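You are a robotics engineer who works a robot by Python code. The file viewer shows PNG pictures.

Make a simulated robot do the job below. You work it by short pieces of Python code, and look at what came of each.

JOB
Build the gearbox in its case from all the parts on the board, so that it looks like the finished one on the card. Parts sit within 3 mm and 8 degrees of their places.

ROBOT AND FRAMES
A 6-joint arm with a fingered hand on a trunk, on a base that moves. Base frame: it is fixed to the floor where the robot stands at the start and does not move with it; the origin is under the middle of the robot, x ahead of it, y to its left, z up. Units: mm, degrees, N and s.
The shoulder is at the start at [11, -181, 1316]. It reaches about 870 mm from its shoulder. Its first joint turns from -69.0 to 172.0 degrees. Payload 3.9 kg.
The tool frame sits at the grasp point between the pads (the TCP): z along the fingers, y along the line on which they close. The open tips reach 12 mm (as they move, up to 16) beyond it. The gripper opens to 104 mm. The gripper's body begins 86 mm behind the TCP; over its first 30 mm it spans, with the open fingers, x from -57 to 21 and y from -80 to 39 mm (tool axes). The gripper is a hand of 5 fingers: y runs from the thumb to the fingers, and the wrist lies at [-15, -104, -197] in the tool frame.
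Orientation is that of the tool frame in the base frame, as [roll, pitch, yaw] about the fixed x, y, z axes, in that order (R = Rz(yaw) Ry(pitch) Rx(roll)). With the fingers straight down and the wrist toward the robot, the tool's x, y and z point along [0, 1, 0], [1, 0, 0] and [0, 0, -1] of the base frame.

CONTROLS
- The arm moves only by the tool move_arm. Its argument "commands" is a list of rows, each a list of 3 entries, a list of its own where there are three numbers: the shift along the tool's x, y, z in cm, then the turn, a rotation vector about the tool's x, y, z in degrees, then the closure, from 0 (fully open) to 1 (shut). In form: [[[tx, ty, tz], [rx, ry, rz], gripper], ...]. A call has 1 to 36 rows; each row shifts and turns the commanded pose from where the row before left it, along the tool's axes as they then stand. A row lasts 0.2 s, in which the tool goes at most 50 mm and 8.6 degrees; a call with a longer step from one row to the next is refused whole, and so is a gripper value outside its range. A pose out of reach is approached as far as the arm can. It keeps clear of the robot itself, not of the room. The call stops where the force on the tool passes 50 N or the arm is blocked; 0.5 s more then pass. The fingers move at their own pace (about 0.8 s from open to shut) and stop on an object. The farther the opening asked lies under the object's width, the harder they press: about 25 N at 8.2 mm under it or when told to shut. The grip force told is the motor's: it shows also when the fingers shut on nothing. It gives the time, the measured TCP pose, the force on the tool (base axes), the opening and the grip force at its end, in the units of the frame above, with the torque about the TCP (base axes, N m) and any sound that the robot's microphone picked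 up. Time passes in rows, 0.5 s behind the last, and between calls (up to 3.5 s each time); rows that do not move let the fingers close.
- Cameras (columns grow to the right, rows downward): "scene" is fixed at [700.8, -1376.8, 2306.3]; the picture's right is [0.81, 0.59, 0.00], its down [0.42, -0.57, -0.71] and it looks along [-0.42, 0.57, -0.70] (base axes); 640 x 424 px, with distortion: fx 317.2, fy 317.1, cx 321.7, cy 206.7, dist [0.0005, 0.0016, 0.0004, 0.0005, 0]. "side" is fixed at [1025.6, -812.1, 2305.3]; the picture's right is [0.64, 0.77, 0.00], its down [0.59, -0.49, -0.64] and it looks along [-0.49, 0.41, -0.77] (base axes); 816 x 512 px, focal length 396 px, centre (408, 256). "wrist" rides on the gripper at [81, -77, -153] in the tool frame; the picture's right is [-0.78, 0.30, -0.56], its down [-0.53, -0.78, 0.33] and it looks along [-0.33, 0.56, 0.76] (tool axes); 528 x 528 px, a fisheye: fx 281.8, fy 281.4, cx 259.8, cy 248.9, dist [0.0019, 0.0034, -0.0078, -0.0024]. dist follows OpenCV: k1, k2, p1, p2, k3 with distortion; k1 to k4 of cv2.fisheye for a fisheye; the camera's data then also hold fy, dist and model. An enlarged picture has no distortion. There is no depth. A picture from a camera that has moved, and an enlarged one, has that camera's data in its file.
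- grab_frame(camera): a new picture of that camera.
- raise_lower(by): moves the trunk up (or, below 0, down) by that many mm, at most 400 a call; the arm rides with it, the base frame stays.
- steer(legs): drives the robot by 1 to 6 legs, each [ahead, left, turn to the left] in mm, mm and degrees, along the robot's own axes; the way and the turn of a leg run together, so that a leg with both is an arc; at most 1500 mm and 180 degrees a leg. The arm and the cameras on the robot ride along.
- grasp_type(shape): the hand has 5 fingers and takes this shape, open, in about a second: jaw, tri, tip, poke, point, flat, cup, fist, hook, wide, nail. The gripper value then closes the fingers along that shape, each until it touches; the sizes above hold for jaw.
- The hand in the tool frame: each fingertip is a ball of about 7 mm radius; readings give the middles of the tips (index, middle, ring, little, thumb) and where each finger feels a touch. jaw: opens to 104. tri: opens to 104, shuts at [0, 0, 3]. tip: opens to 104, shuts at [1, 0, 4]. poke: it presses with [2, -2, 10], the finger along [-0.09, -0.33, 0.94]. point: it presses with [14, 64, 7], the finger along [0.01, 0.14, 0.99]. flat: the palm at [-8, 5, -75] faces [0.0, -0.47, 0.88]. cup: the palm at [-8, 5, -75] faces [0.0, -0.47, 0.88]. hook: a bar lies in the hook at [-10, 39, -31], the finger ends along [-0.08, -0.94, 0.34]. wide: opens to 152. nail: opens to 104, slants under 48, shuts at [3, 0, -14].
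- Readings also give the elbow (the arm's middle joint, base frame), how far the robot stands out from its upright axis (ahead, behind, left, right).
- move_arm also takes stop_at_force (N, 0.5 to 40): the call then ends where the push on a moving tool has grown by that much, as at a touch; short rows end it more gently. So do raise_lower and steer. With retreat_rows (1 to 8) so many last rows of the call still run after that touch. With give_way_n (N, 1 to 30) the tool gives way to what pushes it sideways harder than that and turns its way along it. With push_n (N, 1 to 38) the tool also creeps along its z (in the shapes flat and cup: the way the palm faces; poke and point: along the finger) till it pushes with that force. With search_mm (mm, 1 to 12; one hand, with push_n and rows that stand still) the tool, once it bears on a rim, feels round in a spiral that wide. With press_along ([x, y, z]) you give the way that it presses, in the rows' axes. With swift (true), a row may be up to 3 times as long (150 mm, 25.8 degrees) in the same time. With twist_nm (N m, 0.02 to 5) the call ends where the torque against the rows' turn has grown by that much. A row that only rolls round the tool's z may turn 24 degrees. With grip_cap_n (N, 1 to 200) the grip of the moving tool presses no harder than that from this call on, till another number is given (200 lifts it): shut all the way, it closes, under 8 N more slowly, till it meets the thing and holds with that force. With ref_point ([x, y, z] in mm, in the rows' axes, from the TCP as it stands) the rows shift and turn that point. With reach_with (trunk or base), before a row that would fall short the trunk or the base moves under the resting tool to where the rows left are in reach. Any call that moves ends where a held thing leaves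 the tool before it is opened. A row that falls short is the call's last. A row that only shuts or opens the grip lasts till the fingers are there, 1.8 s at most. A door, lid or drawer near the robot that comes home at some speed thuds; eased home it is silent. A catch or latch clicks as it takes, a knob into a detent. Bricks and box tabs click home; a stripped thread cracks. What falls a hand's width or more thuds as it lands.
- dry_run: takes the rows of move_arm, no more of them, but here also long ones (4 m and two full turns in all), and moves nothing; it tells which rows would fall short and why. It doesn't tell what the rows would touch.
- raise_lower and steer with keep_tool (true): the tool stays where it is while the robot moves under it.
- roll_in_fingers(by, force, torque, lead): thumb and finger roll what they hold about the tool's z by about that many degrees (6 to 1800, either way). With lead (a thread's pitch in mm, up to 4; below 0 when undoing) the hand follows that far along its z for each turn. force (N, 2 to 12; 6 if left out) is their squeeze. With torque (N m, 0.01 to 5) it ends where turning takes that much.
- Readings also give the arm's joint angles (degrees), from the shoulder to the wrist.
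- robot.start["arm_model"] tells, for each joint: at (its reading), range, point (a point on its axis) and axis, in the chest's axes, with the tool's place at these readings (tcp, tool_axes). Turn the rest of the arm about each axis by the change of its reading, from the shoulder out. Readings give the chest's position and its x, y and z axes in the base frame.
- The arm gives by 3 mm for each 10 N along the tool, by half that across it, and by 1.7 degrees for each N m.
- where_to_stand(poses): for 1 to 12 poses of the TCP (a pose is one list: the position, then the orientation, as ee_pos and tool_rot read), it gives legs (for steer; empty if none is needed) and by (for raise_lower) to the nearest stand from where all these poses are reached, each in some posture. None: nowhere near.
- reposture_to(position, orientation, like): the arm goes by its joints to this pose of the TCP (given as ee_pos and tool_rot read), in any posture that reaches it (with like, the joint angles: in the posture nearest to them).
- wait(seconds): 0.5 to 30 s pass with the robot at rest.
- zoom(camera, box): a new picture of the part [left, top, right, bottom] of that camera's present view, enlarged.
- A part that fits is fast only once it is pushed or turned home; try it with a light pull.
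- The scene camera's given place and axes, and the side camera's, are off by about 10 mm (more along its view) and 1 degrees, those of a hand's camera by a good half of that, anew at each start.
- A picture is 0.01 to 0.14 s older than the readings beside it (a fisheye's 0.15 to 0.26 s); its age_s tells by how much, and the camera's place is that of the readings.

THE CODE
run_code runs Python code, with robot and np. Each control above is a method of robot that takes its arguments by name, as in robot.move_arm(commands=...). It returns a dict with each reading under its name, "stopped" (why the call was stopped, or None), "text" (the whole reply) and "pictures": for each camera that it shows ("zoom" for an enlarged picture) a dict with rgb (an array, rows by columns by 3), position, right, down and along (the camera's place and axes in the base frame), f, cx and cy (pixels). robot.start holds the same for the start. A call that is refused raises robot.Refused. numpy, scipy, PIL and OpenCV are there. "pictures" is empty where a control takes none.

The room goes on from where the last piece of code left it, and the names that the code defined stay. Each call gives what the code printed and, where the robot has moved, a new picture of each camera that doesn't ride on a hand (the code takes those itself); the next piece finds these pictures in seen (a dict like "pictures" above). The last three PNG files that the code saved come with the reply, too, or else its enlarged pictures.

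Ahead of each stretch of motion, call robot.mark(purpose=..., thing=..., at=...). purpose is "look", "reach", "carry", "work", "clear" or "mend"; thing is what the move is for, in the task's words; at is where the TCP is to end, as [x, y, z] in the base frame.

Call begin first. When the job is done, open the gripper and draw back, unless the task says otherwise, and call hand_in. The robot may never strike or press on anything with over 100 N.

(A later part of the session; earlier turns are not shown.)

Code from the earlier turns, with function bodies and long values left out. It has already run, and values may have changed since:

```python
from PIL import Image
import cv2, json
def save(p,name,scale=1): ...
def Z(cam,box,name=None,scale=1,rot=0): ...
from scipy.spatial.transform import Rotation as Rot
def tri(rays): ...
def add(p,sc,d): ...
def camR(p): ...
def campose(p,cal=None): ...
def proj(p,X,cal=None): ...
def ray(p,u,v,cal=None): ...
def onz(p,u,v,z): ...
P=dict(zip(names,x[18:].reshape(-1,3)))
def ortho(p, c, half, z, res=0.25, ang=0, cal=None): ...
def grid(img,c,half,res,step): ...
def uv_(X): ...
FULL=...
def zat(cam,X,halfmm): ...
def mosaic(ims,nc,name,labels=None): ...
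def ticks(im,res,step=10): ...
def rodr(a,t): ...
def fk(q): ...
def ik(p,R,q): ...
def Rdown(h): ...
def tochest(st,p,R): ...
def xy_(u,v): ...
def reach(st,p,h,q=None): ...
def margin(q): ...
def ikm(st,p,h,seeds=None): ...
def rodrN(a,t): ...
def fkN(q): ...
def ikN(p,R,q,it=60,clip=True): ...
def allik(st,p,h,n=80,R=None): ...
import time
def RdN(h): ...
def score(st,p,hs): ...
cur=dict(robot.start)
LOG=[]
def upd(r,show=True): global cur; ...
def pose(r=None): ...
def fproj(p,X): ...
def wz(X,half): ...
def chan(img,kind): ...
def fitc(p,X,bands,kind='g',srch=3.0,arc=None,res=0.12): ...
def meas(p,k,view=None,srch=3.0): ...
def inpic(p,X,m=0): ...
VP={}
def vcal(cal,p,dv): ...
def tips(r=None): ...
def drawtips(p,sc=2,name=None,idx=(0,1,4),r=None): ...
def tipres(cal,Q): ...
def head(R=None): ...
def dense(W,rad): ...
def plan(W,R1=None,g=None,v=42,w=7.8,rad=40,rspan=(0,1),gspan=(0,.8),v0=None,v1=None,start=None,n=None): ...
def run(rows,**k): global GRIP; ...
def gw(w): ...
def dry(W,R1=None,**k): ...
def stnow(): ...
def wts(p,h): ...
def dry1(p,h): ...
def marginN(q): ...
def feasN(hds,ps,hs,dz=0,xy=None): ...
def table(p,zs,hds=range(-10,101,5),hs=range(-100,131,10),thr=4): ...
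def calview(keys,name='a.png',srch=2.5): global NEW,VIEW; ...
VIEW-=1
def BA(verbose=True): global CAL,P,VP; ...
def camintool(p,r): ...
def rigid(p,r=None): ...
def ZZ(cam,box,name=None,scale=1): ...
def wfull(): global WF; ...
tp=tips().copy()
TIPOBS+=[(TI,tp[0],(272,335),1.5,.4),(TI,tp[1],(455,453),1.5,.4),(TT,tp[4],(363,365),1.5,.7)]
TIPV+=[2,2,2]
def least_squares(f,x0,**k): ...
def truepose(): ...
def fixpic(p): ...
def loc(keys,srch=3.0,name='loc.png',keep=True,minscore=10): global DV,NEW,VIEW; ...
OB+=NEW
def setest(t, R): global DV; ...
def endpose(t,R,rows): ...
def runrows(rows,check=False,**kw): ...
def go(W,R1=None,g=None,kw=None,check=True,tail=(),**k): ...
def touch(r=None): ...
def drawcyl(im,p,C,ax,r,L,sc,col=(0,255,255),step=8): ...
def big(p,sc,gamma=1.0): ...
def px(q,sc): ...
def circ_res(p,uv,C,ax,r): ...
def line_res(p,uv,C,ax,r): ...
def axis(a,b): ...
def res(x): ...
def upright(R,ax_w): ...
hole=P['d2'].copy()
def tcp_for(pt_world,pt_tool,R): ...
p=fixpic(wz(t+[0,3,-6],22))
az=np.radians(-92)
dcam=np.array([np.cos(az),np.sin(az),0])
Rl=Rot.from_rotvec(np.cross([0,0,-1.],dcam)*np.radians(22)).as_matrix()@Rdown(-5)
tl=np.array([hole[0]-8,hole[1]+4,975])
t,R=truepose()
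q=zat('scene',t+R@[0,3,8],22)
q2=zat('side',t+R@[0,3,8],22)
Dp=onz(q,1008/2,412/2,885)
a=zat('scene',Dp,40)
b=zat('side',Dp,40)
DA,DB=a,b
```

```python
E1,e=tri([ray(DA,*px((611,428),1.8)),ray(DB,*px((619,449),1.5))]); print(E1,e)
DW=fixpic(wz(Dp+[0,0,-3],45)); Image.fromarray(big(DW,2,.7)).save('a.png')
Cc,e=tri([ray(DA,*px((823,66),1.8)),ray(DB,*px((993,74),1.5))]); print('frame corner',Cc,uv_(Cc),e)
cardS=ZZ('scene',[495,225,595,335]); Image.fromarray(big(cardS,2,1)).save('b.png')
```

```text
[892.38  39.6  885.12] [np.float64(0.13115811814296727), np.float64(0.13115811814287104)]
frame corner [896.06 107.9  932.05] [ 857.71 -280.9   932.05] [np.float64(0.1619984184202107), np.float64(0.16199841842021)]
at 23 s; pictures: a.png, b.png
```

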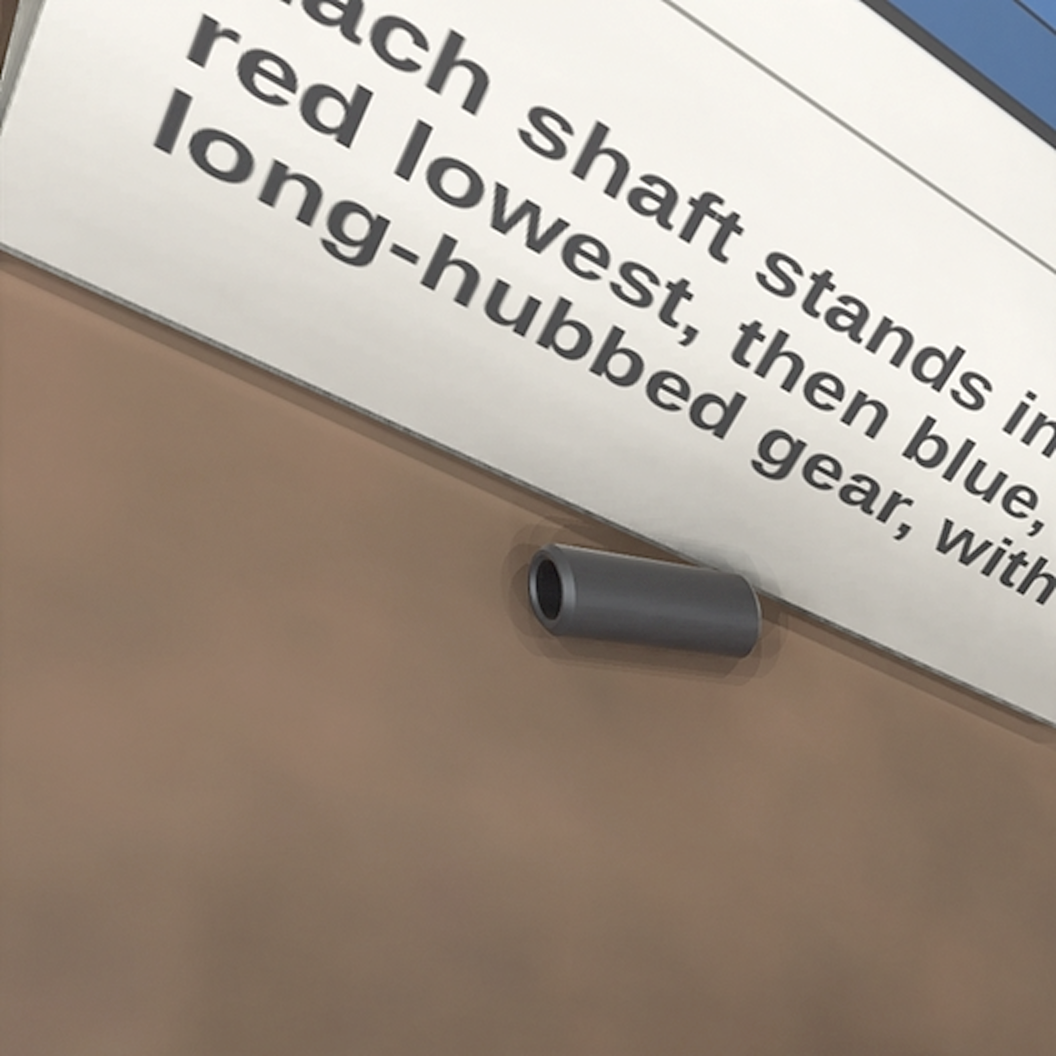

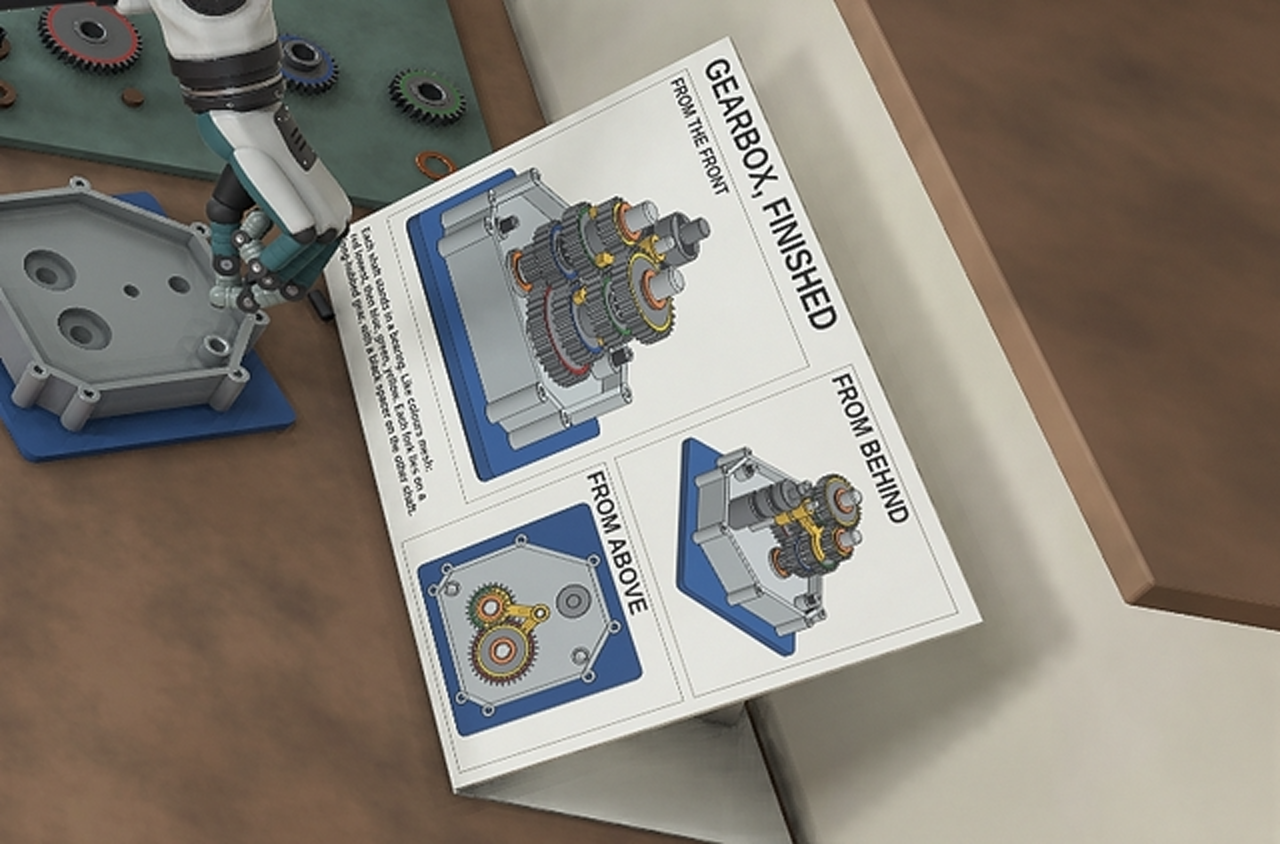

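```python
E2=onz(DW,*px((545,589),2),E1[2]); print(E2,np.linalg.norm(E2-E1),uv_(E1),uv_(E2),uv_(onz(DW,*px((400,428),2),882)),uv_(onz(DW,*px((1000,697),2),882)))
X=P['dow1']
robot.mark(purpose='reach',thing='dowel',at=[float(X[0]),float(X[1]),909])
t,R=truepose(); upd(robot.grasp_type(shape='tip')); GRIP=0.0; setest(t,R); touch()
r=go([[700,40,985],[X[0],X[1],975],[X[0],X[1],928]],85,gw(24),gspan=(0.1,.7),rspan=(0,.85)); touch()
loc(['red','yelS','grnH','brg1','fork2','dow1','bL','bR','d1','sp1'][:-1])
t,R=truepose(); p=fixpic(wz(t+[0,0,-10],30)); Image.fromarray(drawtips(wz(t+[0,0,-10],30),1.5,idx=(0,1,4))).save('a.png')
```

```text
[877.85  55.61 885.12] 21.614316544012084 [ 825.51 -341.25  885.12] [ 819.11 -320.6   885.12] [ 832.44 -306.21  882.  ] [ 832.78 -377.48  882.  ]
t 24.3 pos [821.0, -69.8, 974.7] rot [178.3, 21.8, 84.6] F [0.3, -0.9, 1.2] T [0.02, 0.0, 0.01] w 94.3 gf 0.1 stop None []
{'fingertips': [[2.6, 52.2, 5.1], [-8.8, -5.0, -47.6], [-25.0, -5.2, -59.2], [-37.4, -7.8, -64.1], [-0.4, -54.5, 2.4]]}
t 28.5 pos [617.7, 140.6, 923.1] rot [-179.4, 0.3, 174.3] F [0.6, -0.5, -0.3] T [0.05, -0.01, 0.02] w 22.6 gf 0.0 stop None ["joints allow a turn about the tool's z of: [40.0, -40.0]"]
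  rows 15 NOT free est [619.38 140.36 923.61] head 85.0 q [10, 16, 0, 114, 44, -95, -38]
{'fingertips': [[-0.6, 18.8, 3.7], [-8.7, -3.7, -46.9], [-24.5, -7.0, -54.7], [-37.0, -8.4, -60.6], [0.2, -20.3, 2.5]], "joints allow a turn about the tool's z of": [40.0, -40.0]}
loc [616.9  141.41 923.1 ] off [-0.8   0.81 -0.  ] tilt [ 0.21 -0.59] head 84.25 yelS:0.05 grnH:0.05 brg1:0.05 fork2:0.01 dow1:0.05
at 29 s; pictures: scene, side, loc.png, a.png
```

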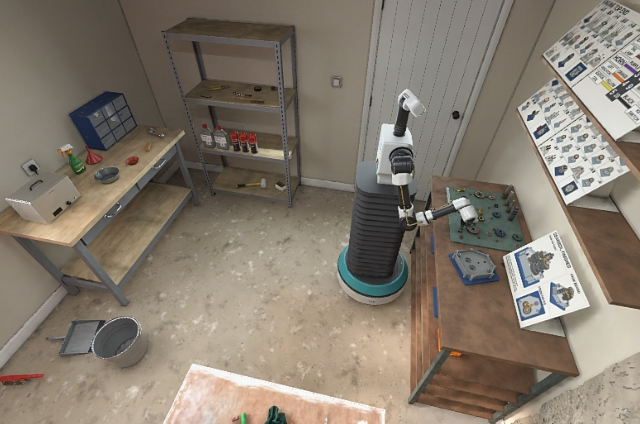

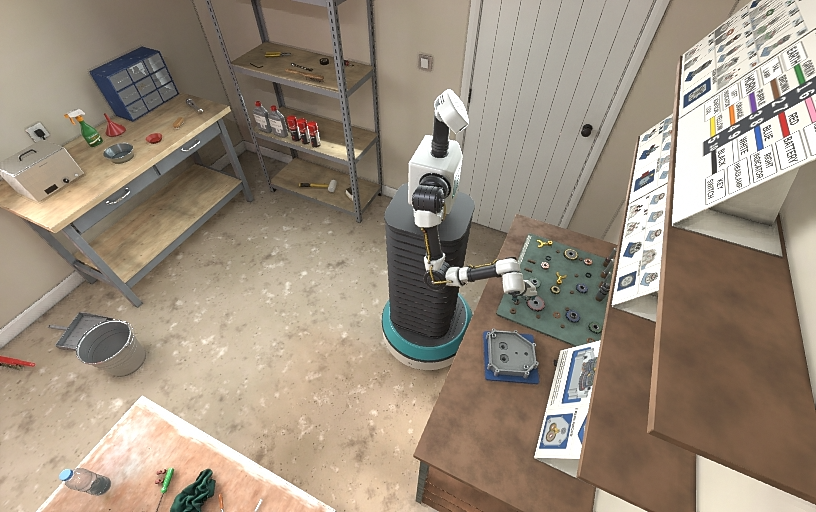

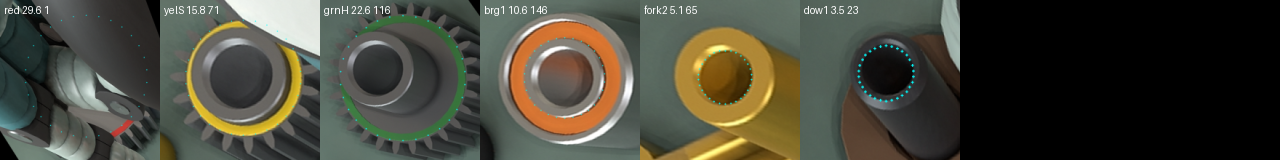

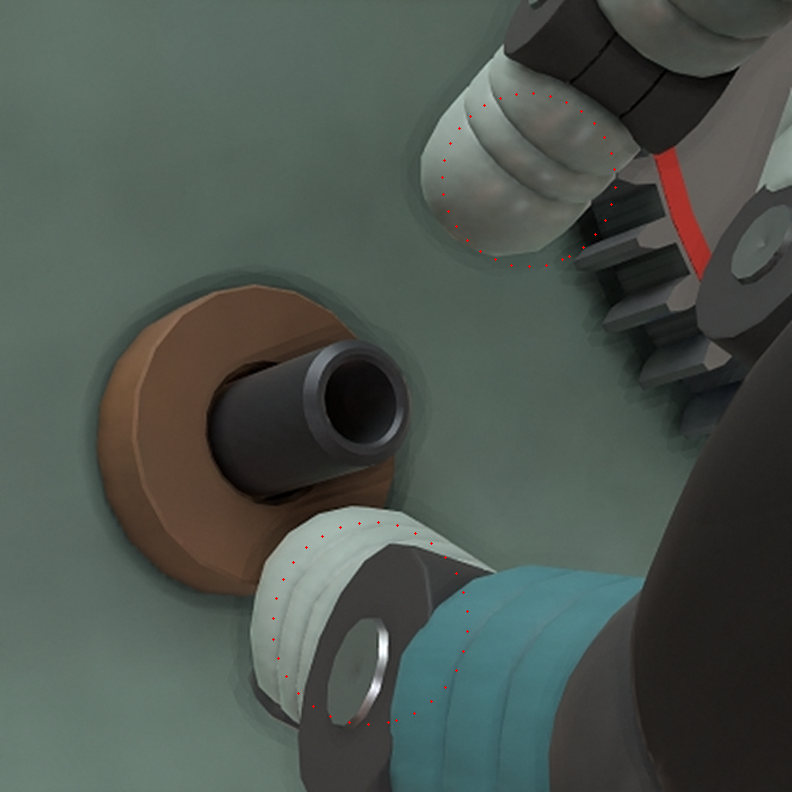

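```python
def drytips(s):
    tx=robot.dry_run(commands=[[list(map(float,s)),[0,0,0],GRIP]])['text']; return np.array(json.loads(tx.split('(base frame): ')[1].split('\n')[0]))
def cmdpose():
    a=drytips([0,0,0]).mean(0); ex=(drytips([300,0,0]).mean(0)-a)/3000; ey=(drytips([0,300,0]).mean(0)-a)/3000
    M=np.array([ex,ey,np.cross(ex,ey)]).T; U,_,V=np.linalg.svd(M); R=U@V
    return a-R@np.mean(cur['fingertips'],0),R
t0=time.time(); tc,Rc=cmdpose(); print(tc,np.degrees(Rc[:2,2]),head(Rc),time.time()-t0, pose()[0],truepose()[0])
pt=wz(t+[0,0,-10],30); tp=tips().copy()
OB+=NEW
del TIPOBS[:3]; del TIPV[:3]
TIPOBS+=[(pt,tp[0],(505,168),1.5,.4),(pt,tp[4],(345,605),1.5,.6)]; TIPV+=[VIEW,VIEW]
s=BA(); DV=VP[VIEW].copy(); print(truepose()[0],P['dow1'])
```

```text
Traceback (most recent call last):
  File "code47", line 8, in <module>
    t0=time.time(); tc,Rc=cmdpose(); print(tc,np.degrees(Rc[:2,2]),head(Rc),time.time()-t0, pose()[0],truepose()[0])
                          ~~~~~~~^^
  File "code47", line 5, in cmdpose
    a=drytips([0,0,0]).mean(0); ex=(drytips([300,0,0]).mean(0)-a)/3000; ey=(drytips([0,300,0]).mean(0)-a)/3000
                                    ~~~~~~~^^^^^^^^^^^
  File "code47", line 3, in drytips
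    tx=robot.dry_run(commands=[[list(map(float,s)),[0,0,0],GRIP]])['text']; return np.array(json.loads(tx.split('(base frame): ')[1].split('\n')[0]))
       ~~~~~~~~~~~~~^^^^^^^^^^^^^^^^^^^^^^^^^^^^^^^^^^^^^^^^^^^^^^
Refused: 300.0 is not a number from -150 to 150
at 29 s; pictures: scene, side
```

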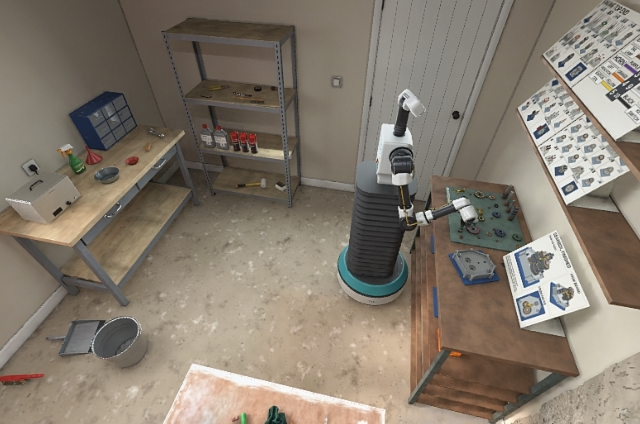

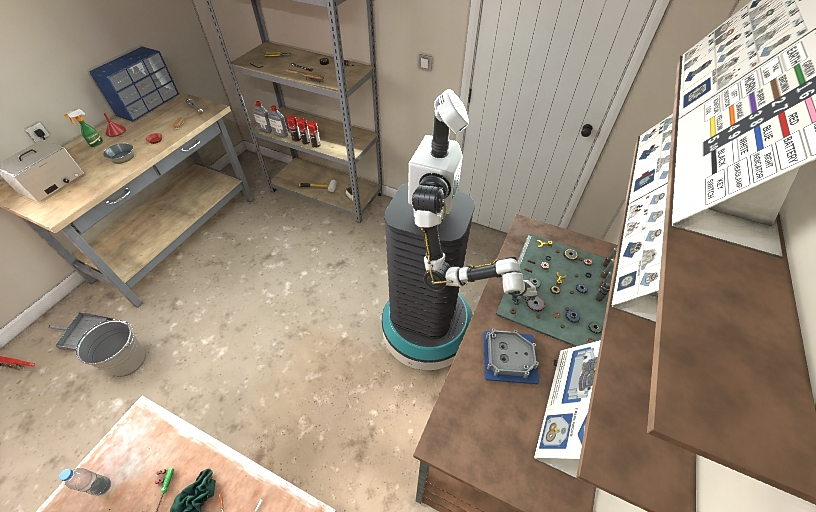

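```python
def cmdpose():
    a=drytips([0,0,0]).mean(0); ex=(drytips([140,0,0]).mean(0)-a)/1400; ey=(drytips([0,140,0]).mean(0)-a)/1400
    M=np.array([ex,ey,np.cross(ex,ey)]).T; U,_,V=np.linalg.svd(M); R=U@V
    return a-R@np.mean(cur['fingertips'],0),R
t0=time.time(); tc,Rc=cmdpose(); print(tc,np.degrees(Rc[:2,2]),head(Rc),time.time()-t0, pose()[0],truepose()[0])
pt=wz(t+[0,0,-10],30); tp=tips().copy()
OB+=NEW
del TIPOBS[:3]; del TIPV[:3]
TIPOBS+=[(pt,tp[0],(505,168),1.5,.4),(pt,tp[4],(345,605),1.5,.6)]; TIPV+=[VIEW,VIEW]
s=BA(); DV=VP[VIEW].copy(); print(truepose()[0],P['dow1'])
```

```text
[616.3  141.38 922.65] [ 0.28 -0.88] 84.45046300832587 2.0717551708221436 [617.7 140.6 923.1] [616.9  141.41 923.1 ]
{'scene': array([-5.19,  1.02,  5.  ,  0.83,  0.04, -0.93]), 'side': array([ 3.81, -1.33,  5.35,  0.29,  0.27, -0.1 ]), 'wrist': array([ 2.71,  1.45, -0.25, -0.44,  0.47, -0.31])} rms 0.5170026434820066 sd wrist [0.36 0.41 0.49 0.11 0.09 0.13]
{0: array([ 0.96,  1.14,  0.52,  0.  , -0.01,  0.1 ]), 1: array([-0.66, -0.46,  0.24,  0.02,  0.09,  0.01]), 2: array([ 1.01,  0.84, -0.32,  0.07, -0.04, -0.09]), 3: array([ 0.61, -1.51,  0.7 , -0.13, -0.01, -0.07]), 9: array([-0.9 , -0.58, -0.29,  0.04, -0.  ,  0.08])}
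tips [ 0.7   0.52  1.39  0.49 -1.21 -1.1   0.47 -0.21  0.56 -1.07  2.06  0.79 -1.49 -1.67 -2.5   1.   -0.08 -0.12  2.74  1.6   1.77  1.39]
big []
[616.52 140.83 923.01] [613.43 138.94 912.36]
at 29 s; pictures: scene, side, 295_zoom.png
```

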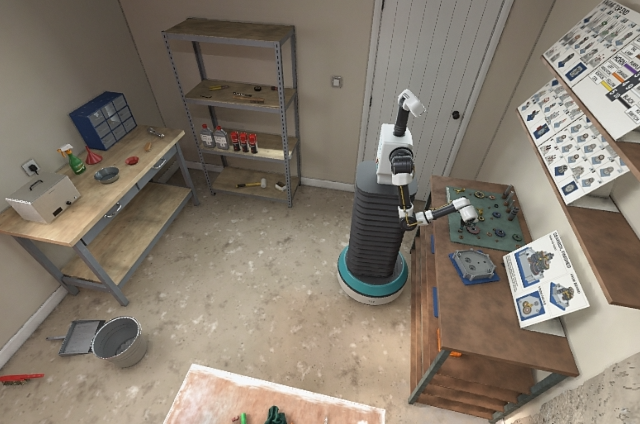

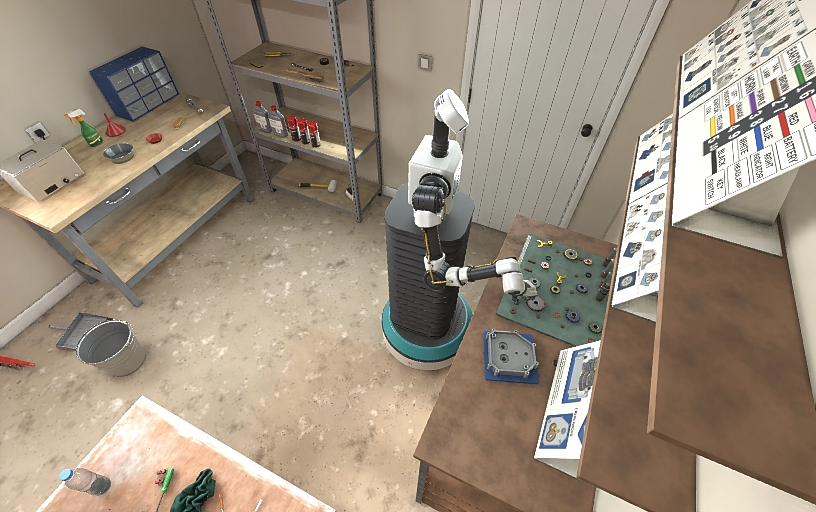

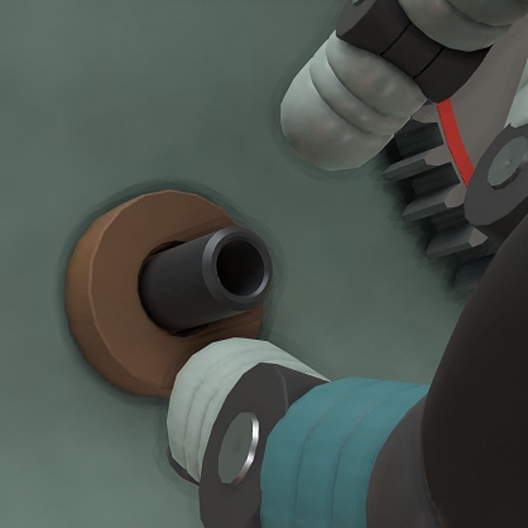

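```python
def go(W,R1=None,g=None,kw=None,check=True,tail=(),far=False,quiet=False,**k):
    kw=kw or {}; tc,Rc=cmdpose(); t,R=truepose()
    if R1 is not None and np.isscalar(R1): R1=Rdown(R1)
    if far: st_=(tc,Rc); Rt=Rc if R1 is None else R1; Re=Rt
    else: st_=(t,Rc); Rt=Rc if R1 is None else R1@R.T@Rc; Re=R if R1 is None else R1
    rows=plan(W,Rt,g,start=st_,**k)+[[[0,0,0],[0,0,0],float(x)] for x in tail]
    if check:
        d=robot.dry_run(commands=rows)['text']
        if 'every row is in reach' not in d: raise RuntimeError(d)
    r=run(rows,**kw); te=np.array(W[-1],float)
    free=r['stopped'] is None and not any(k_ in kw for k_ in('push_n','give_way_n','search_mm')) and np.linalg.norm(pose()[0]-te)<5 and np.linalg.norm(r['wrist_force'])<3.5
    if free: setest(te,Re)
    else: setest(*pose())
    print('  rows',len(rows),'free' if free else 'NOT free','est',truepose()[0],'q',np.round(r['joint angles']).astype(int).tolist()); return r
def upd(r,show=True):
    global cur
    cur=r; LOG.append({k:v for k,v in r.items() if k!='pictures'})
    extra=[l for l in r['text'].split('\n') if not any(l.startswith(s) for s in ('time_s','ee_pos','tool_rot','wrist_force','torque','gripper_width','grasp_force','shape','fingertips','joint angles','elbow','trunk travel','robot x','stands out','chest','joints allow','stopped in'))]
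    if show: print('t',r['time_s'],'pos',r['ee_pos'],'F',r['wrist_force'],'T',r['torque'],'w',r['gripper_width'],'gf',r['grasp_force'],'stop',(r['stopped'] or '')[:70],extra)
    return r
def touch(): print('  tips',[cur['fingertips'][i] for i in(0,1,4)])
def nozoom(): Image.new('RGB',(8,8)).save('z.png')
t,R=truepose(); q=fixpic(pt)
for uv,z in(((505,168),3.7),((345,605),2.5)):
    o,d=ray(q,*px(uv,1.5)); o=(o-t)@R; d=d@R; print(o+d*(z-o[2])/d[2])
X=P['dow1']; G_=np.array([X[0],X[1],X[2]-3.3])-Rdown(85)@[1.0,0,0]
r=go([G_+[0,0,9],G_],85,tail=[1.0],kw=dict(grip_cap_n=12),rad=5); touch()
loc(['yelS','grnH','brg1','fork2','yelL','fork1'],name=None)
t,R=truepose(); p=fixpic(wz(t+[0,0,-5],18)); Image.fromarray(drawcyl(big(p,1.4,.6),p,P['dow1']+[0,0,-.5],[0,0,-1],5,20.5,1.4)).save('a.png')
```

```text
[ 0.78 18.72  3.7 ]
[  1.58 -20.1    2.5 ]
t 30.5 pos [615.2, 142.0, 909.9] F [1.1, 3.9, -0.3] T [0.05, -0.04, -0.01] w 0.0 gf 12.3 stop  ['touch: [[3.5, 2.3, 5.5], -, -, -, [0.7, -7.5, 3.2]]']
  rows 3 NOT free est [615.2 142.  909.9] q [9, 16, 0, 112, 44, -93, -40]
  tips [[4.3, 5.8, 5.6], [-8.6, -4.1, -50.1], [-1.2, -12.9, 3.2]]
loc [615.34 140.32 909.39] off [ 0.14 -1.68 -0.51] tilt [ 0.2  -0.29] head 85.01 yelS:0.05 grnH:0.05 brg1:0.01 fork2:0.03 yelL:0.09 fork1:0.06
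at 30 s; pictures: scene, side, a.png
```

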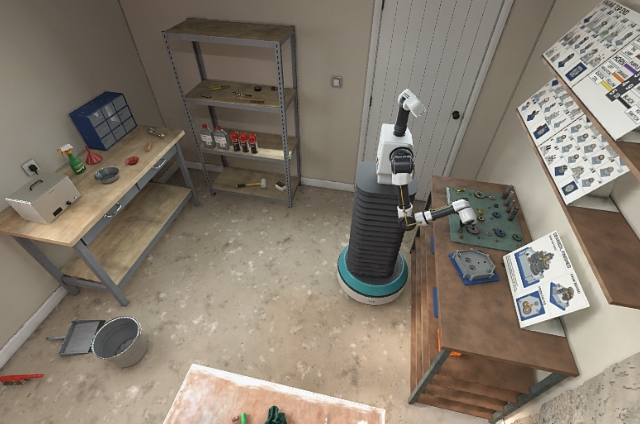

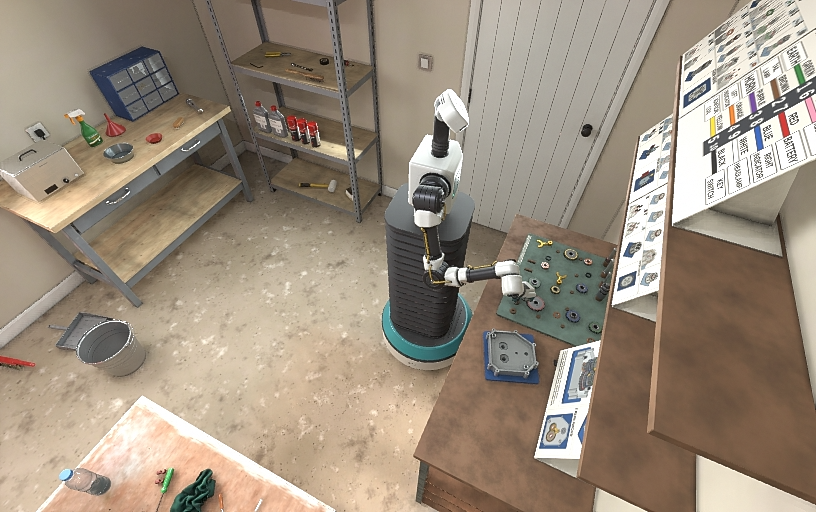

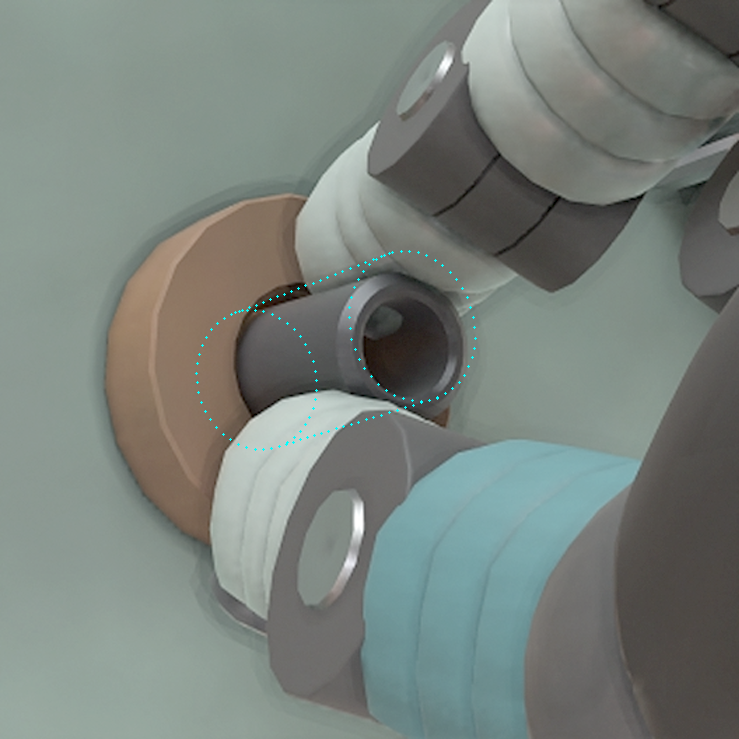

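```python
X=P['d1']; robot.mark(purpose='carry',thing='dowel',at=[float(X[0]),float(X[1]),940])
t,R=truepose()
r=go([t+[0,0,10]],v=5,kw=dict(grip_cap_n=7)); touch()
loc(['yelS','grnH','brg1','fork2','yelL','fork1'],name=None)
t,R=truepose(); p=fixpic(wz(t+[0,0,-8],18))
Y,rb,s_,vis=fitc(p,t+R@[2,-3,-3],[(2.8,4.2)],'g',srch=4); print((Y-t)@R,rb,s_)
Image.fromarray(drawcyl(big(p,1.4,.6),p,Y+[0,0,-.5],[0,0,-1],5,20.5,1.4)).save('a.png')
```

```text
t 31.6 pos [614.5, 139.5, 919.0] F [0.4, -0.2, 0.6] T [0.01, -0.02, -0.01] w 3.5 gf 6.9 stop  ['touch: [[2.7, 3.2, 5.1], -, -, -, [1.1, -5.8, 4.0]]']
  rows 3 free est [615.34 140.32 919.39] q [10, 16, 0, 114, 45, -94, -39]
  tips [[1.1, 7.2, 5.5], [-9.0, -1.7, -59.1], [0.1, -12.2, 3.0]]
loc [615.05 137.93 918.06] off [ 0.55 -1.57 -0.94] tilt [ 0.15 -0.26] head 84.94 yelS:0.08 grnH:0.03 brg1:0.01 fork2:0.04 yelL:0.08 fork1:0.05
[ 2.13 -1.4  -3.01] 3.6999999999999993 14.395923605574069
at 32 s; pictures: scene, side, a.png
```

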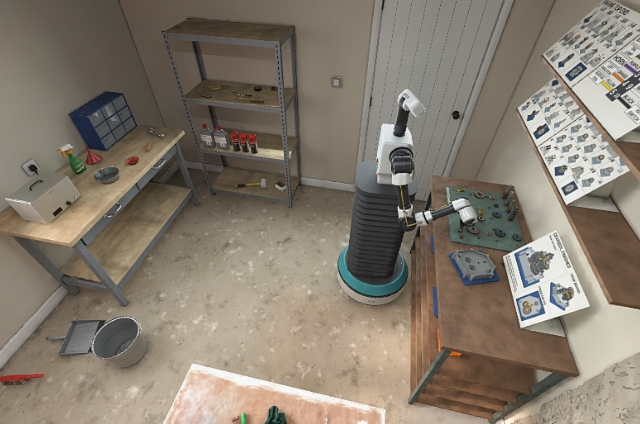

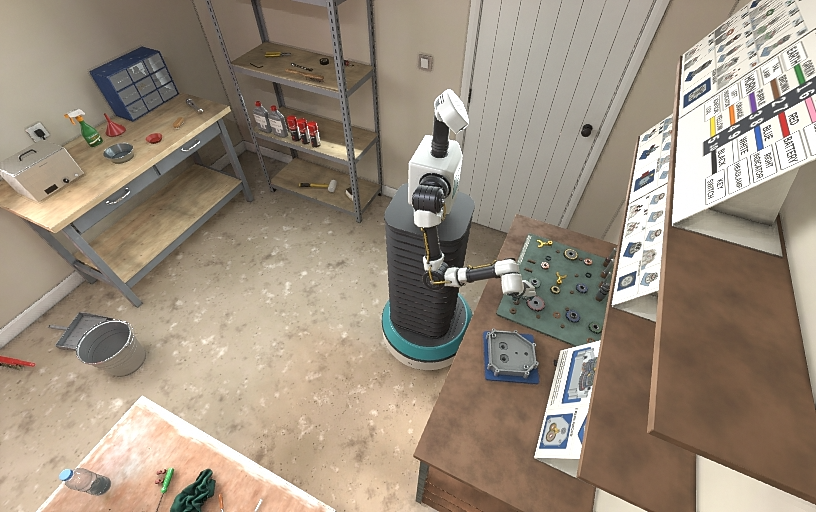

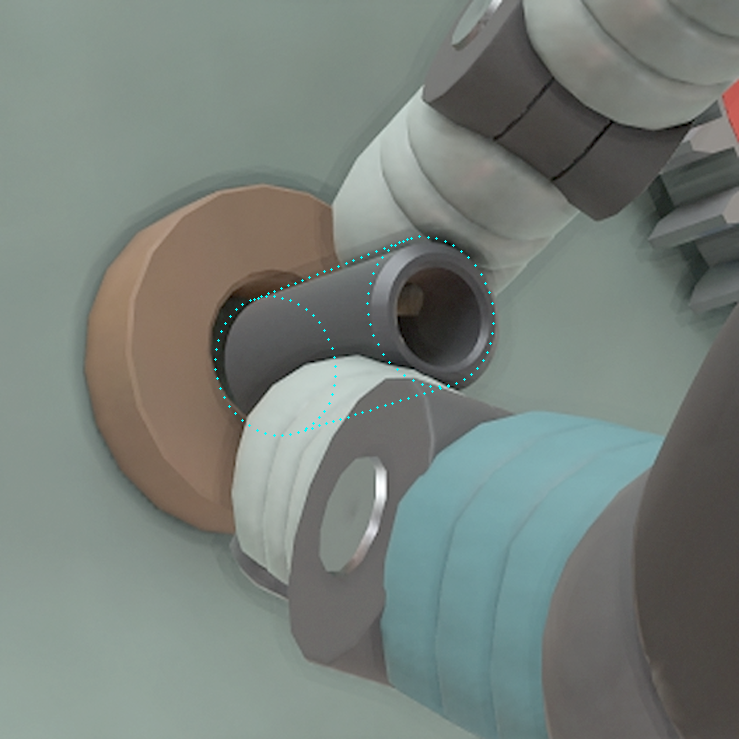

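```python
def pathm(W,R1=None,start=None,hd=None,**k):
    st_=start or truepose(); rows=plan(W,R1,None,start=st_,**k); t,R=st_; A=[];B=[]; s0=stnow(); s0=s0 if hd is None else (s0[0],s0[1],hd,s0[3])
    for row in rows:
        t,R=endpose(t,R,[row]); pc,Rc,_,_=tochest(s0,t,R); A.append(pc);B.append(Rc)
    q,e=ikN(np.array(A),np.array(B),np.tile(np.array([20,25,0,90,15,-75,0.]),(len(A),1)),30)
    return np.round(np.where(e<1,marginN(q),-99)).astype(int).tolist()
HELD=np.array([2.0,-1.4,19.0]); X=P['d1']; t,R=truepose()
tgt=tcp_for(X+[0,0,4.5],HELD,Rdown(-12)); W=[[t[0],t[1],965],[tgt[0],tgt[1],968],tgt]
for rs in((.05,.9),(.15,.9),(.25,.9)): print(pathm(W,-12,rspan=rs,rad=30))
```

```text
[16, 16, 20, 18, 17, 15, 15, 14, 14, 15, 15, 16, 17, 18, 19]
[17, 19, 21, 19, 18, 16, 15, 15, 14, 14, 15, 15, 16, 17, 18, 19]
[17, 19, 23, 21, 19, 17, 16, 15, 15, 14, 14, 15, 15, 16, 17, 18, 19]
at 32 s; pictures: none, as the robot has not moved
```

```python
r=go(W,-12,rspan=(.1,.9),rad=30,far=True); touch()
loc(['bL','bR','rail','drum','e1','e2','e8','e7','d1','red'],name=None)
t,R=truepose(); B_=t+R@HELD; print(B_-P['d1'])
def three(C,half,draw=None,sc=(1.3,1.3,1.1),name='a.png',gam=.6):
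    ps=[fixpic(wz(C,half)),zat('scene',C,half),zat('side',C,half)]; ims=[]
    for p,s_ in zip(ps,sc):
        im=big(p,s_,gam)
        if draw: draw(im,p,s_)
        if p['cam']!='wrist':
            u=(proj(p,C)[0]+.5)*s_; h=im.shape[0]; a=int(np.clip(u-h/2,0,im.shape[1]-h)); im=im[:,a:a+h]
        ims.append(im)
    M=np.zeros((max(i.shape[0] for i in ims),sum(i.shape[1] for i in ims),3),np.uint8); a=0
    for i in ims: M[:i.shape[0],a:a+i.shape[1]]=i; a+=i.shape[1]
    Image.fromarray(M).save(name); return ps
def zat(cam,X,halfmm):
    p=FULL[cam]; u,v=proj(p,X); o,_=campose(p); Y=(np.array(X)-o)@campose(p)[1]
    h=halfmm*p['f']/Y[2]
    return ZZ(cam,[float(u-h*1.5),float(v-h),float(u+h*1.5),float(v+h)])
ps=three(B_+[0,0,8],18,lambda im,p,s_:drawcyl(im,p,B_+[0,0,.8],[0,0,1],5,20.5,s_))
```

```text
t 36.0 pos [671.0, -75.1, 953.3] F [-1.3, 0.2, -0.1] T [-0.02, 0.0, 0.02] w 3.5 gf 6.7 stop  ['touch: [[2.2, 3.3, 5.7], -, -, -, [0.8, -5.3, 2.5]]']
  rows 16 free est [670.86 -73.63 953.99] q [-12, 44, 0, 124, 10, -86, 62]
  tips [[1.1, 7.2, 5.5], [-9.0, -1.7, -59.1], [0.1, -12.2, 3.0]]
loc [671.25 -76.23 953.97] off [ 0.25 -1.13  0.67] tilt [ 0.13 -0.15] head -11.99 bL:0.08 rail:0.01 drum:0.03 e1:0.15 e2:0.10 e8:0.14 d1:0.16
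[ 0.44 -2.64  4.48]
at 36 s; pictures: scene, side, a.png
```

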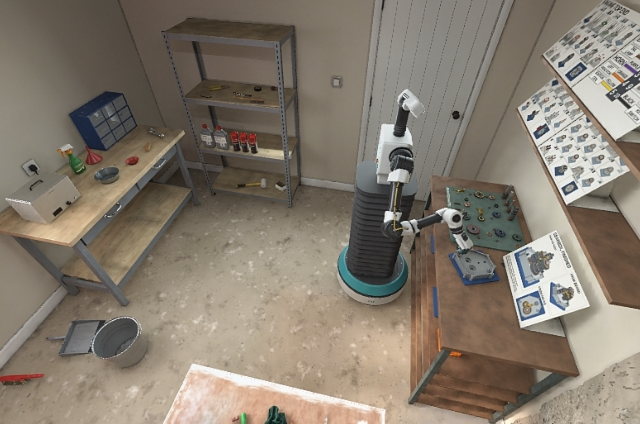

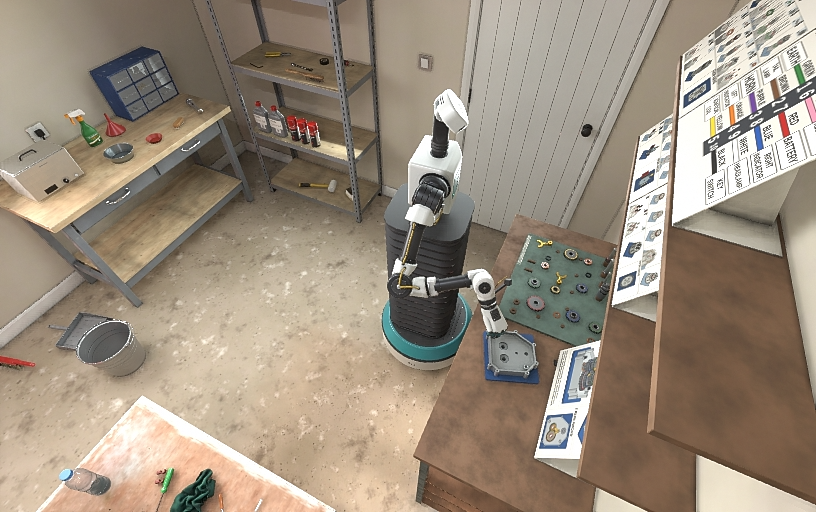

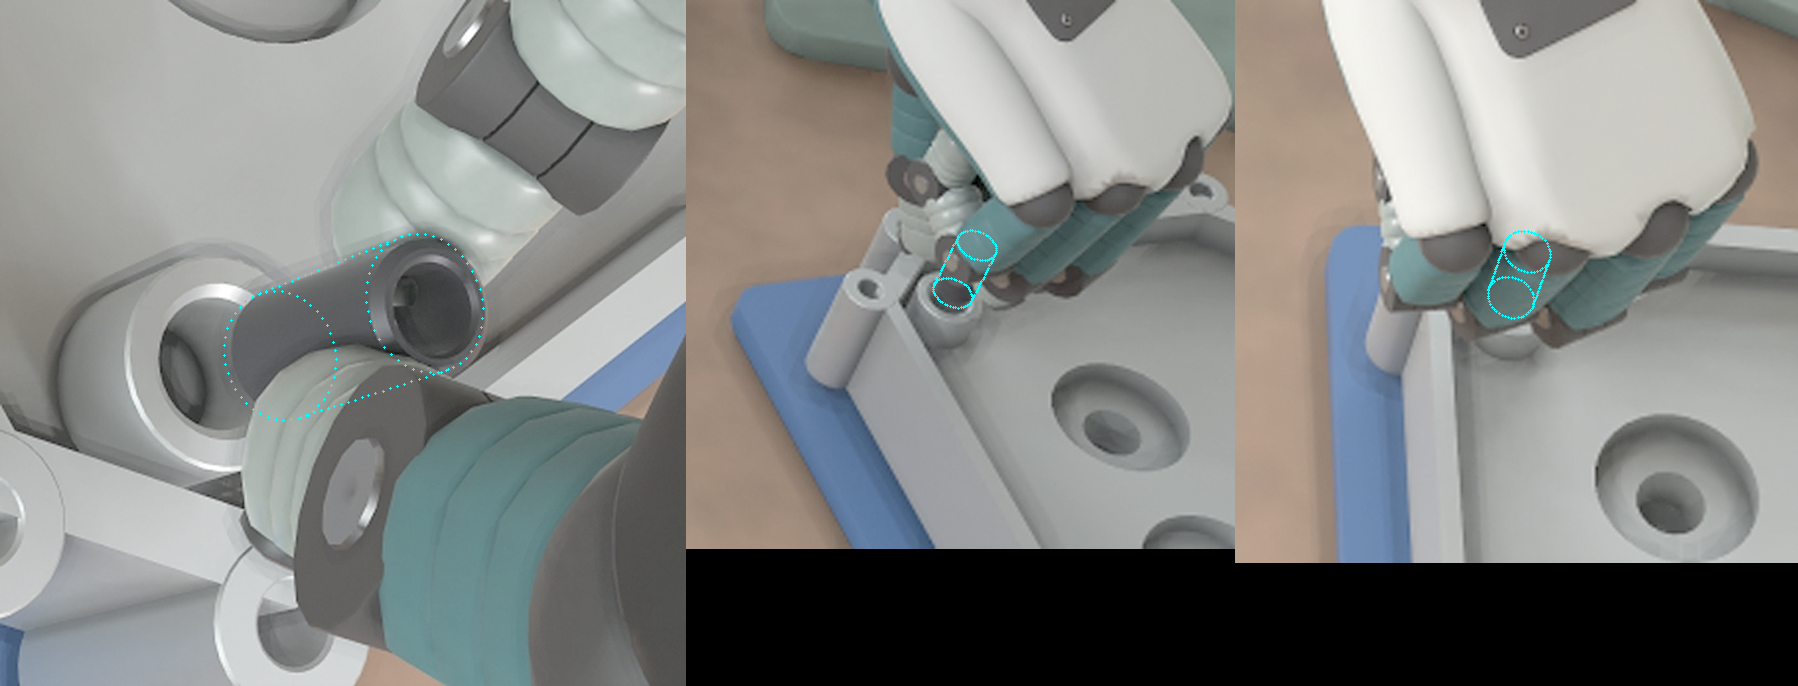

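```python
KEYS=['bL','rail','drum','e1','e2','e8','d1']
r=go([tcp_for(P['d1']+[0,0,2.2],HELD,R)],v=3)
loc(KEYS,name=None); t,R=truepose(); B_=t+R@HELD; print(B_-P['d1'])
p=fixpic(wz(B_+[0,0,8],16)); im=drawcyl(big(p,1.4,.6),p,B_+[0,0,1.3],[0,0,1],5,19.5,1.4); Image.fromarray(drawcyl(im,p,P['d1'],[0,0,1],5.2,0,1.4,(255,0,0))).save('a.png')
```

```text
t 36.9 pos [671.5, -70.9, 951.9] F [0.2, 0.7, 0.5] T [0.01, 0.01, -0.02] w 3.5 gf 7.2 stop  ['touch: [[2.4, 3.2, 5.3], -, -, -, [-0.1, -6.0, 2.6]]']
  rows 2 free est [670.81 -73.58 951.7 ] q [-11, 42, 0, 123, 9, -86, 61]
loc [671.55 -73.17 951.86] off [ 0.05 -2.27 -0.04] tilt [ 0.09 -0.17] head -12.01 bL:0.11 rail:0.02 drum:0.05 e1:0.24 e2:0.07 e8:0.03 d1:0.39
[0.73 0.41 2.36]
at 37 s; pictures: scene, side, a.png
```

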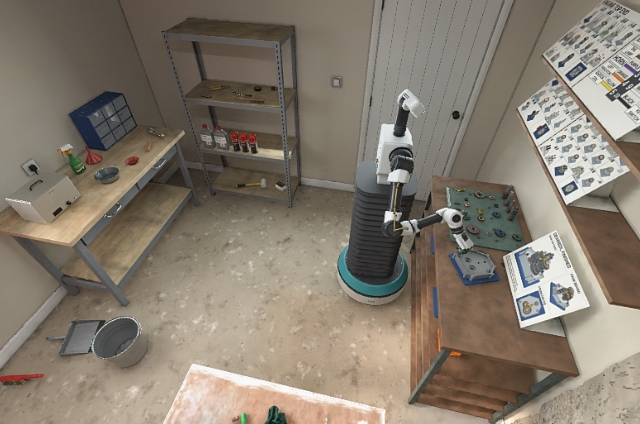

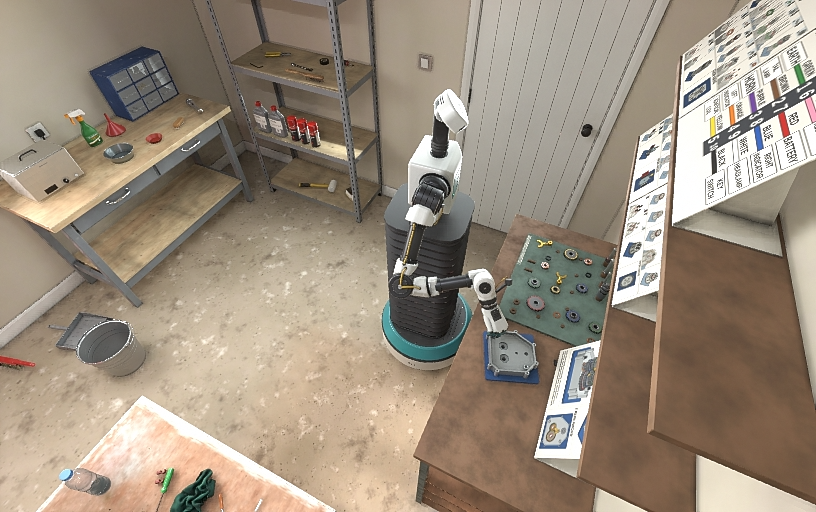

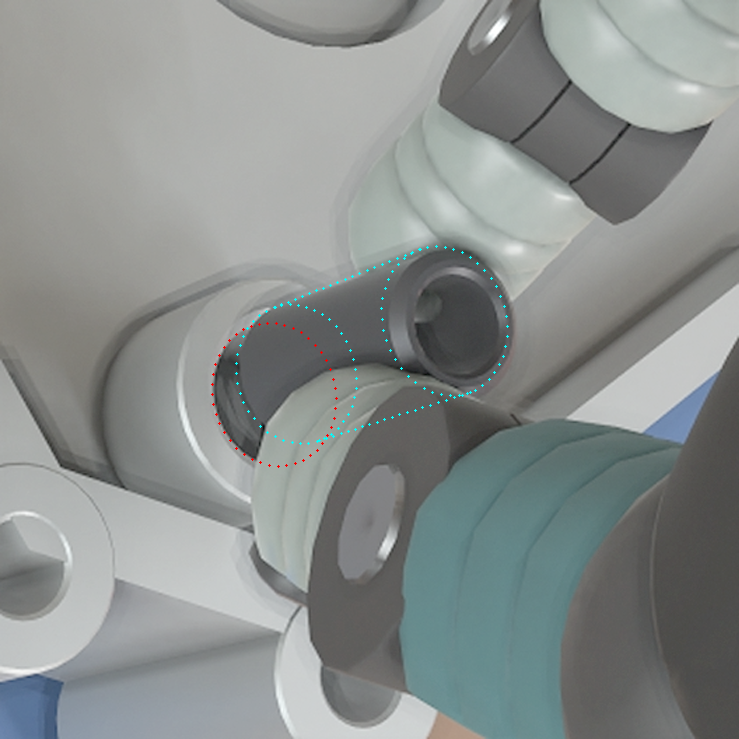

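```python
HELD=HELD+[-0.2,0,0]
r=go([tcp_for(P['d1']+[0,0,1.5],HELD,R),tcp_for(P['d1']+[0,0,-6],HELD,R)],v=1.2,rad=.2,kw=dict(stop_at_force=3)); touch()
loc(KEYS[:-1],name=None); t,R=truepose(); B_=t+R@HELD; print(B_-P['d1'])
p=fixpic(wz(B_+[0,0,12],16)); im=drawcyl(big(p,1.4,.6),p,B_+[0,0,1.3],[0,0,1],5,19.5,1.4); Image.fromarray(drawcyl(im,p,P['d1'],[0,0,1],5.2,0,1.4,(255,0,0))).save('a.png')
```

```text
t 38.9 pos [671.0, -72.1, 942.4] F [2.0, -0.9, 0.9] T [-0.03, -0.02, -0.02] w 5.7 gf 6.8 stop  ['touch: [[1.1, 3.9, 4.4], -, -, -, [0.5, -6.3, 1.2]]']
  rows 8 free est [670.87 -73.38 943.5 ] q [-11, 40, 0, 122, 8, -85, 60]
  tips [[1.1, 7.2, 5.5], [-9.0, -1.7, -59.1], [0.9, -10.5, 2.0]]
loc [670.47 -73.41 943.51] off [-0.53 -1.31  1.11] tilt [ 0.21 -0.16] head -12.01 bL:0.10 rail:0.02 drum:0.01 e1:0.10 e2:0.07
[-0.36 -0.03 -5.99]
at 39 s; pictures: scene, side, a.png
```

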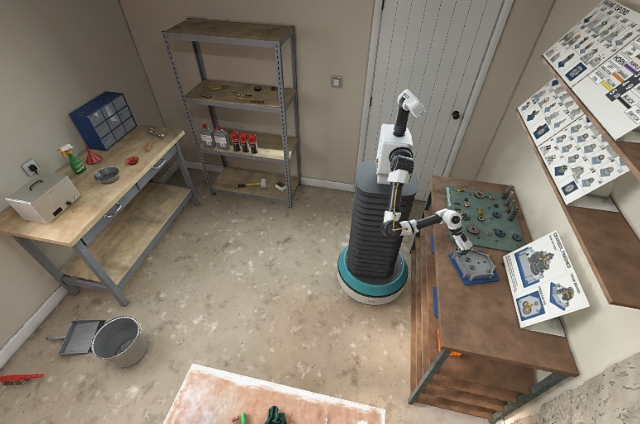

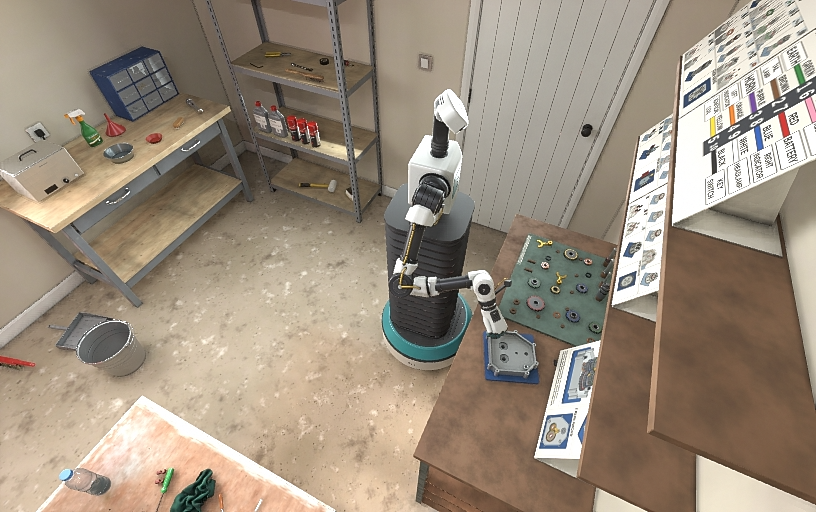

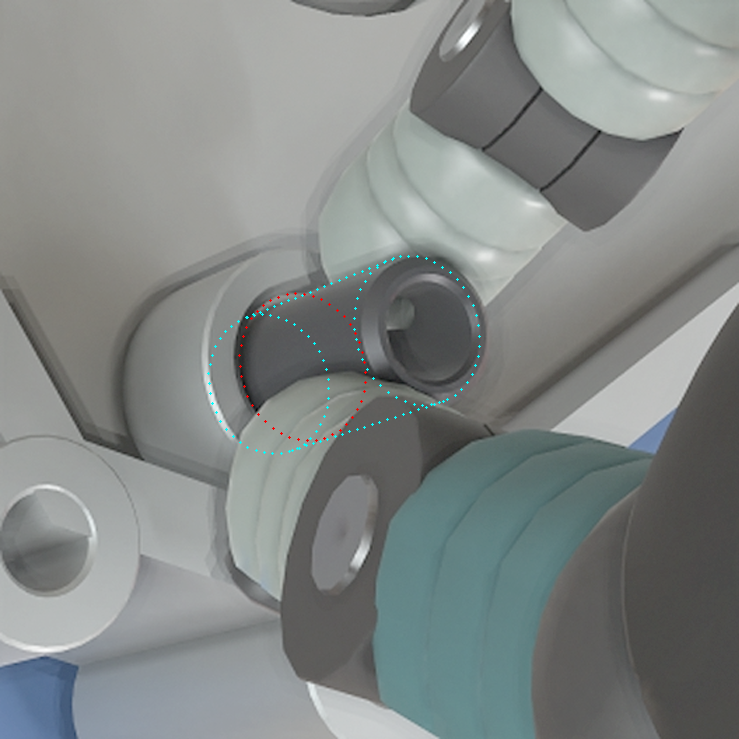

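```python
t,R=truepose(); robot.mark(purpose='clear',thing='dowel',at=(t+[0,0,25]).tolist())
rows=[[[0,0,.1],[0,0,0],1.0],[[0,0,0],[0,0,0],gw(22)],[[0,0,-.8],[0,0,0],gw(24)],[[0,0,-1.5],[0,0,0],gw(28)]]
r=runrows(rows)
loc(KEYS[:-1],name=None); t,R=truepose()
def height(k_xy,z0,bands,kind='g',cams=('wrist',),half=12,srch=4):
    # height of a circle known to be centred on k_xy
    out=[]
    for c in cams:
        C=np.array([k_xy[0],k_xy[1],z0]); p=fixpic(wz(C,half+bands[-1][1])) if c=='wrist' else zat(c,C,half+bands[-1][1])
        Y,rb,s_,vis=fitc(p,C,bands,kind,srch=srch); o,d=ray(p,*proj(p,Y))
        l=((C[:2]-o[:2])@d[:2])/(d[:2]@d[:2]); Q=o+d*l; print(c,'z %.2f'%Q[2],'off-axis %.2f'%np.linalg.norm(Q[:2]-C[:2]),'r %.1f s %.0f'%(rb,s_)); out.append(vis)
    return out
v=height(P['d1'],942,[(2.8,4.2)]); print(P['d1'],P['bL'])
p=fixpic(wz(P['d1']+[0,0,8],20)); Image.fromarray(big(p,1,.6)).save('a.png')
```

```text
t 40.8 pos [669.6, -70.8, 964.1] F [-0.1, -0.3, -0.4] T [-0.01, 0.02, -0.01] w 25.6 gf 0.1 stop  []
  rows 4 free est [670.39 -73.35 965.51] head -12.0 q [-11, 44, 0, 125, 11, -88, 63]
loc [670.91 -73.44 963.35] off [ 1.31 -2.64 -0.75] tilt [ 0.21 -0.17] head -12.02 bL:0.10 rail:0.05 drum:0.05 e1:0.14 e2:0.16 e8:3.92
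wrist z 940.59 off-axis 0.46 r 3.5 s 16
[669.9  -71.38 930.49] [720.38 -71.61 918.71]
at 41 s; pictures: scene, side, a.png
```

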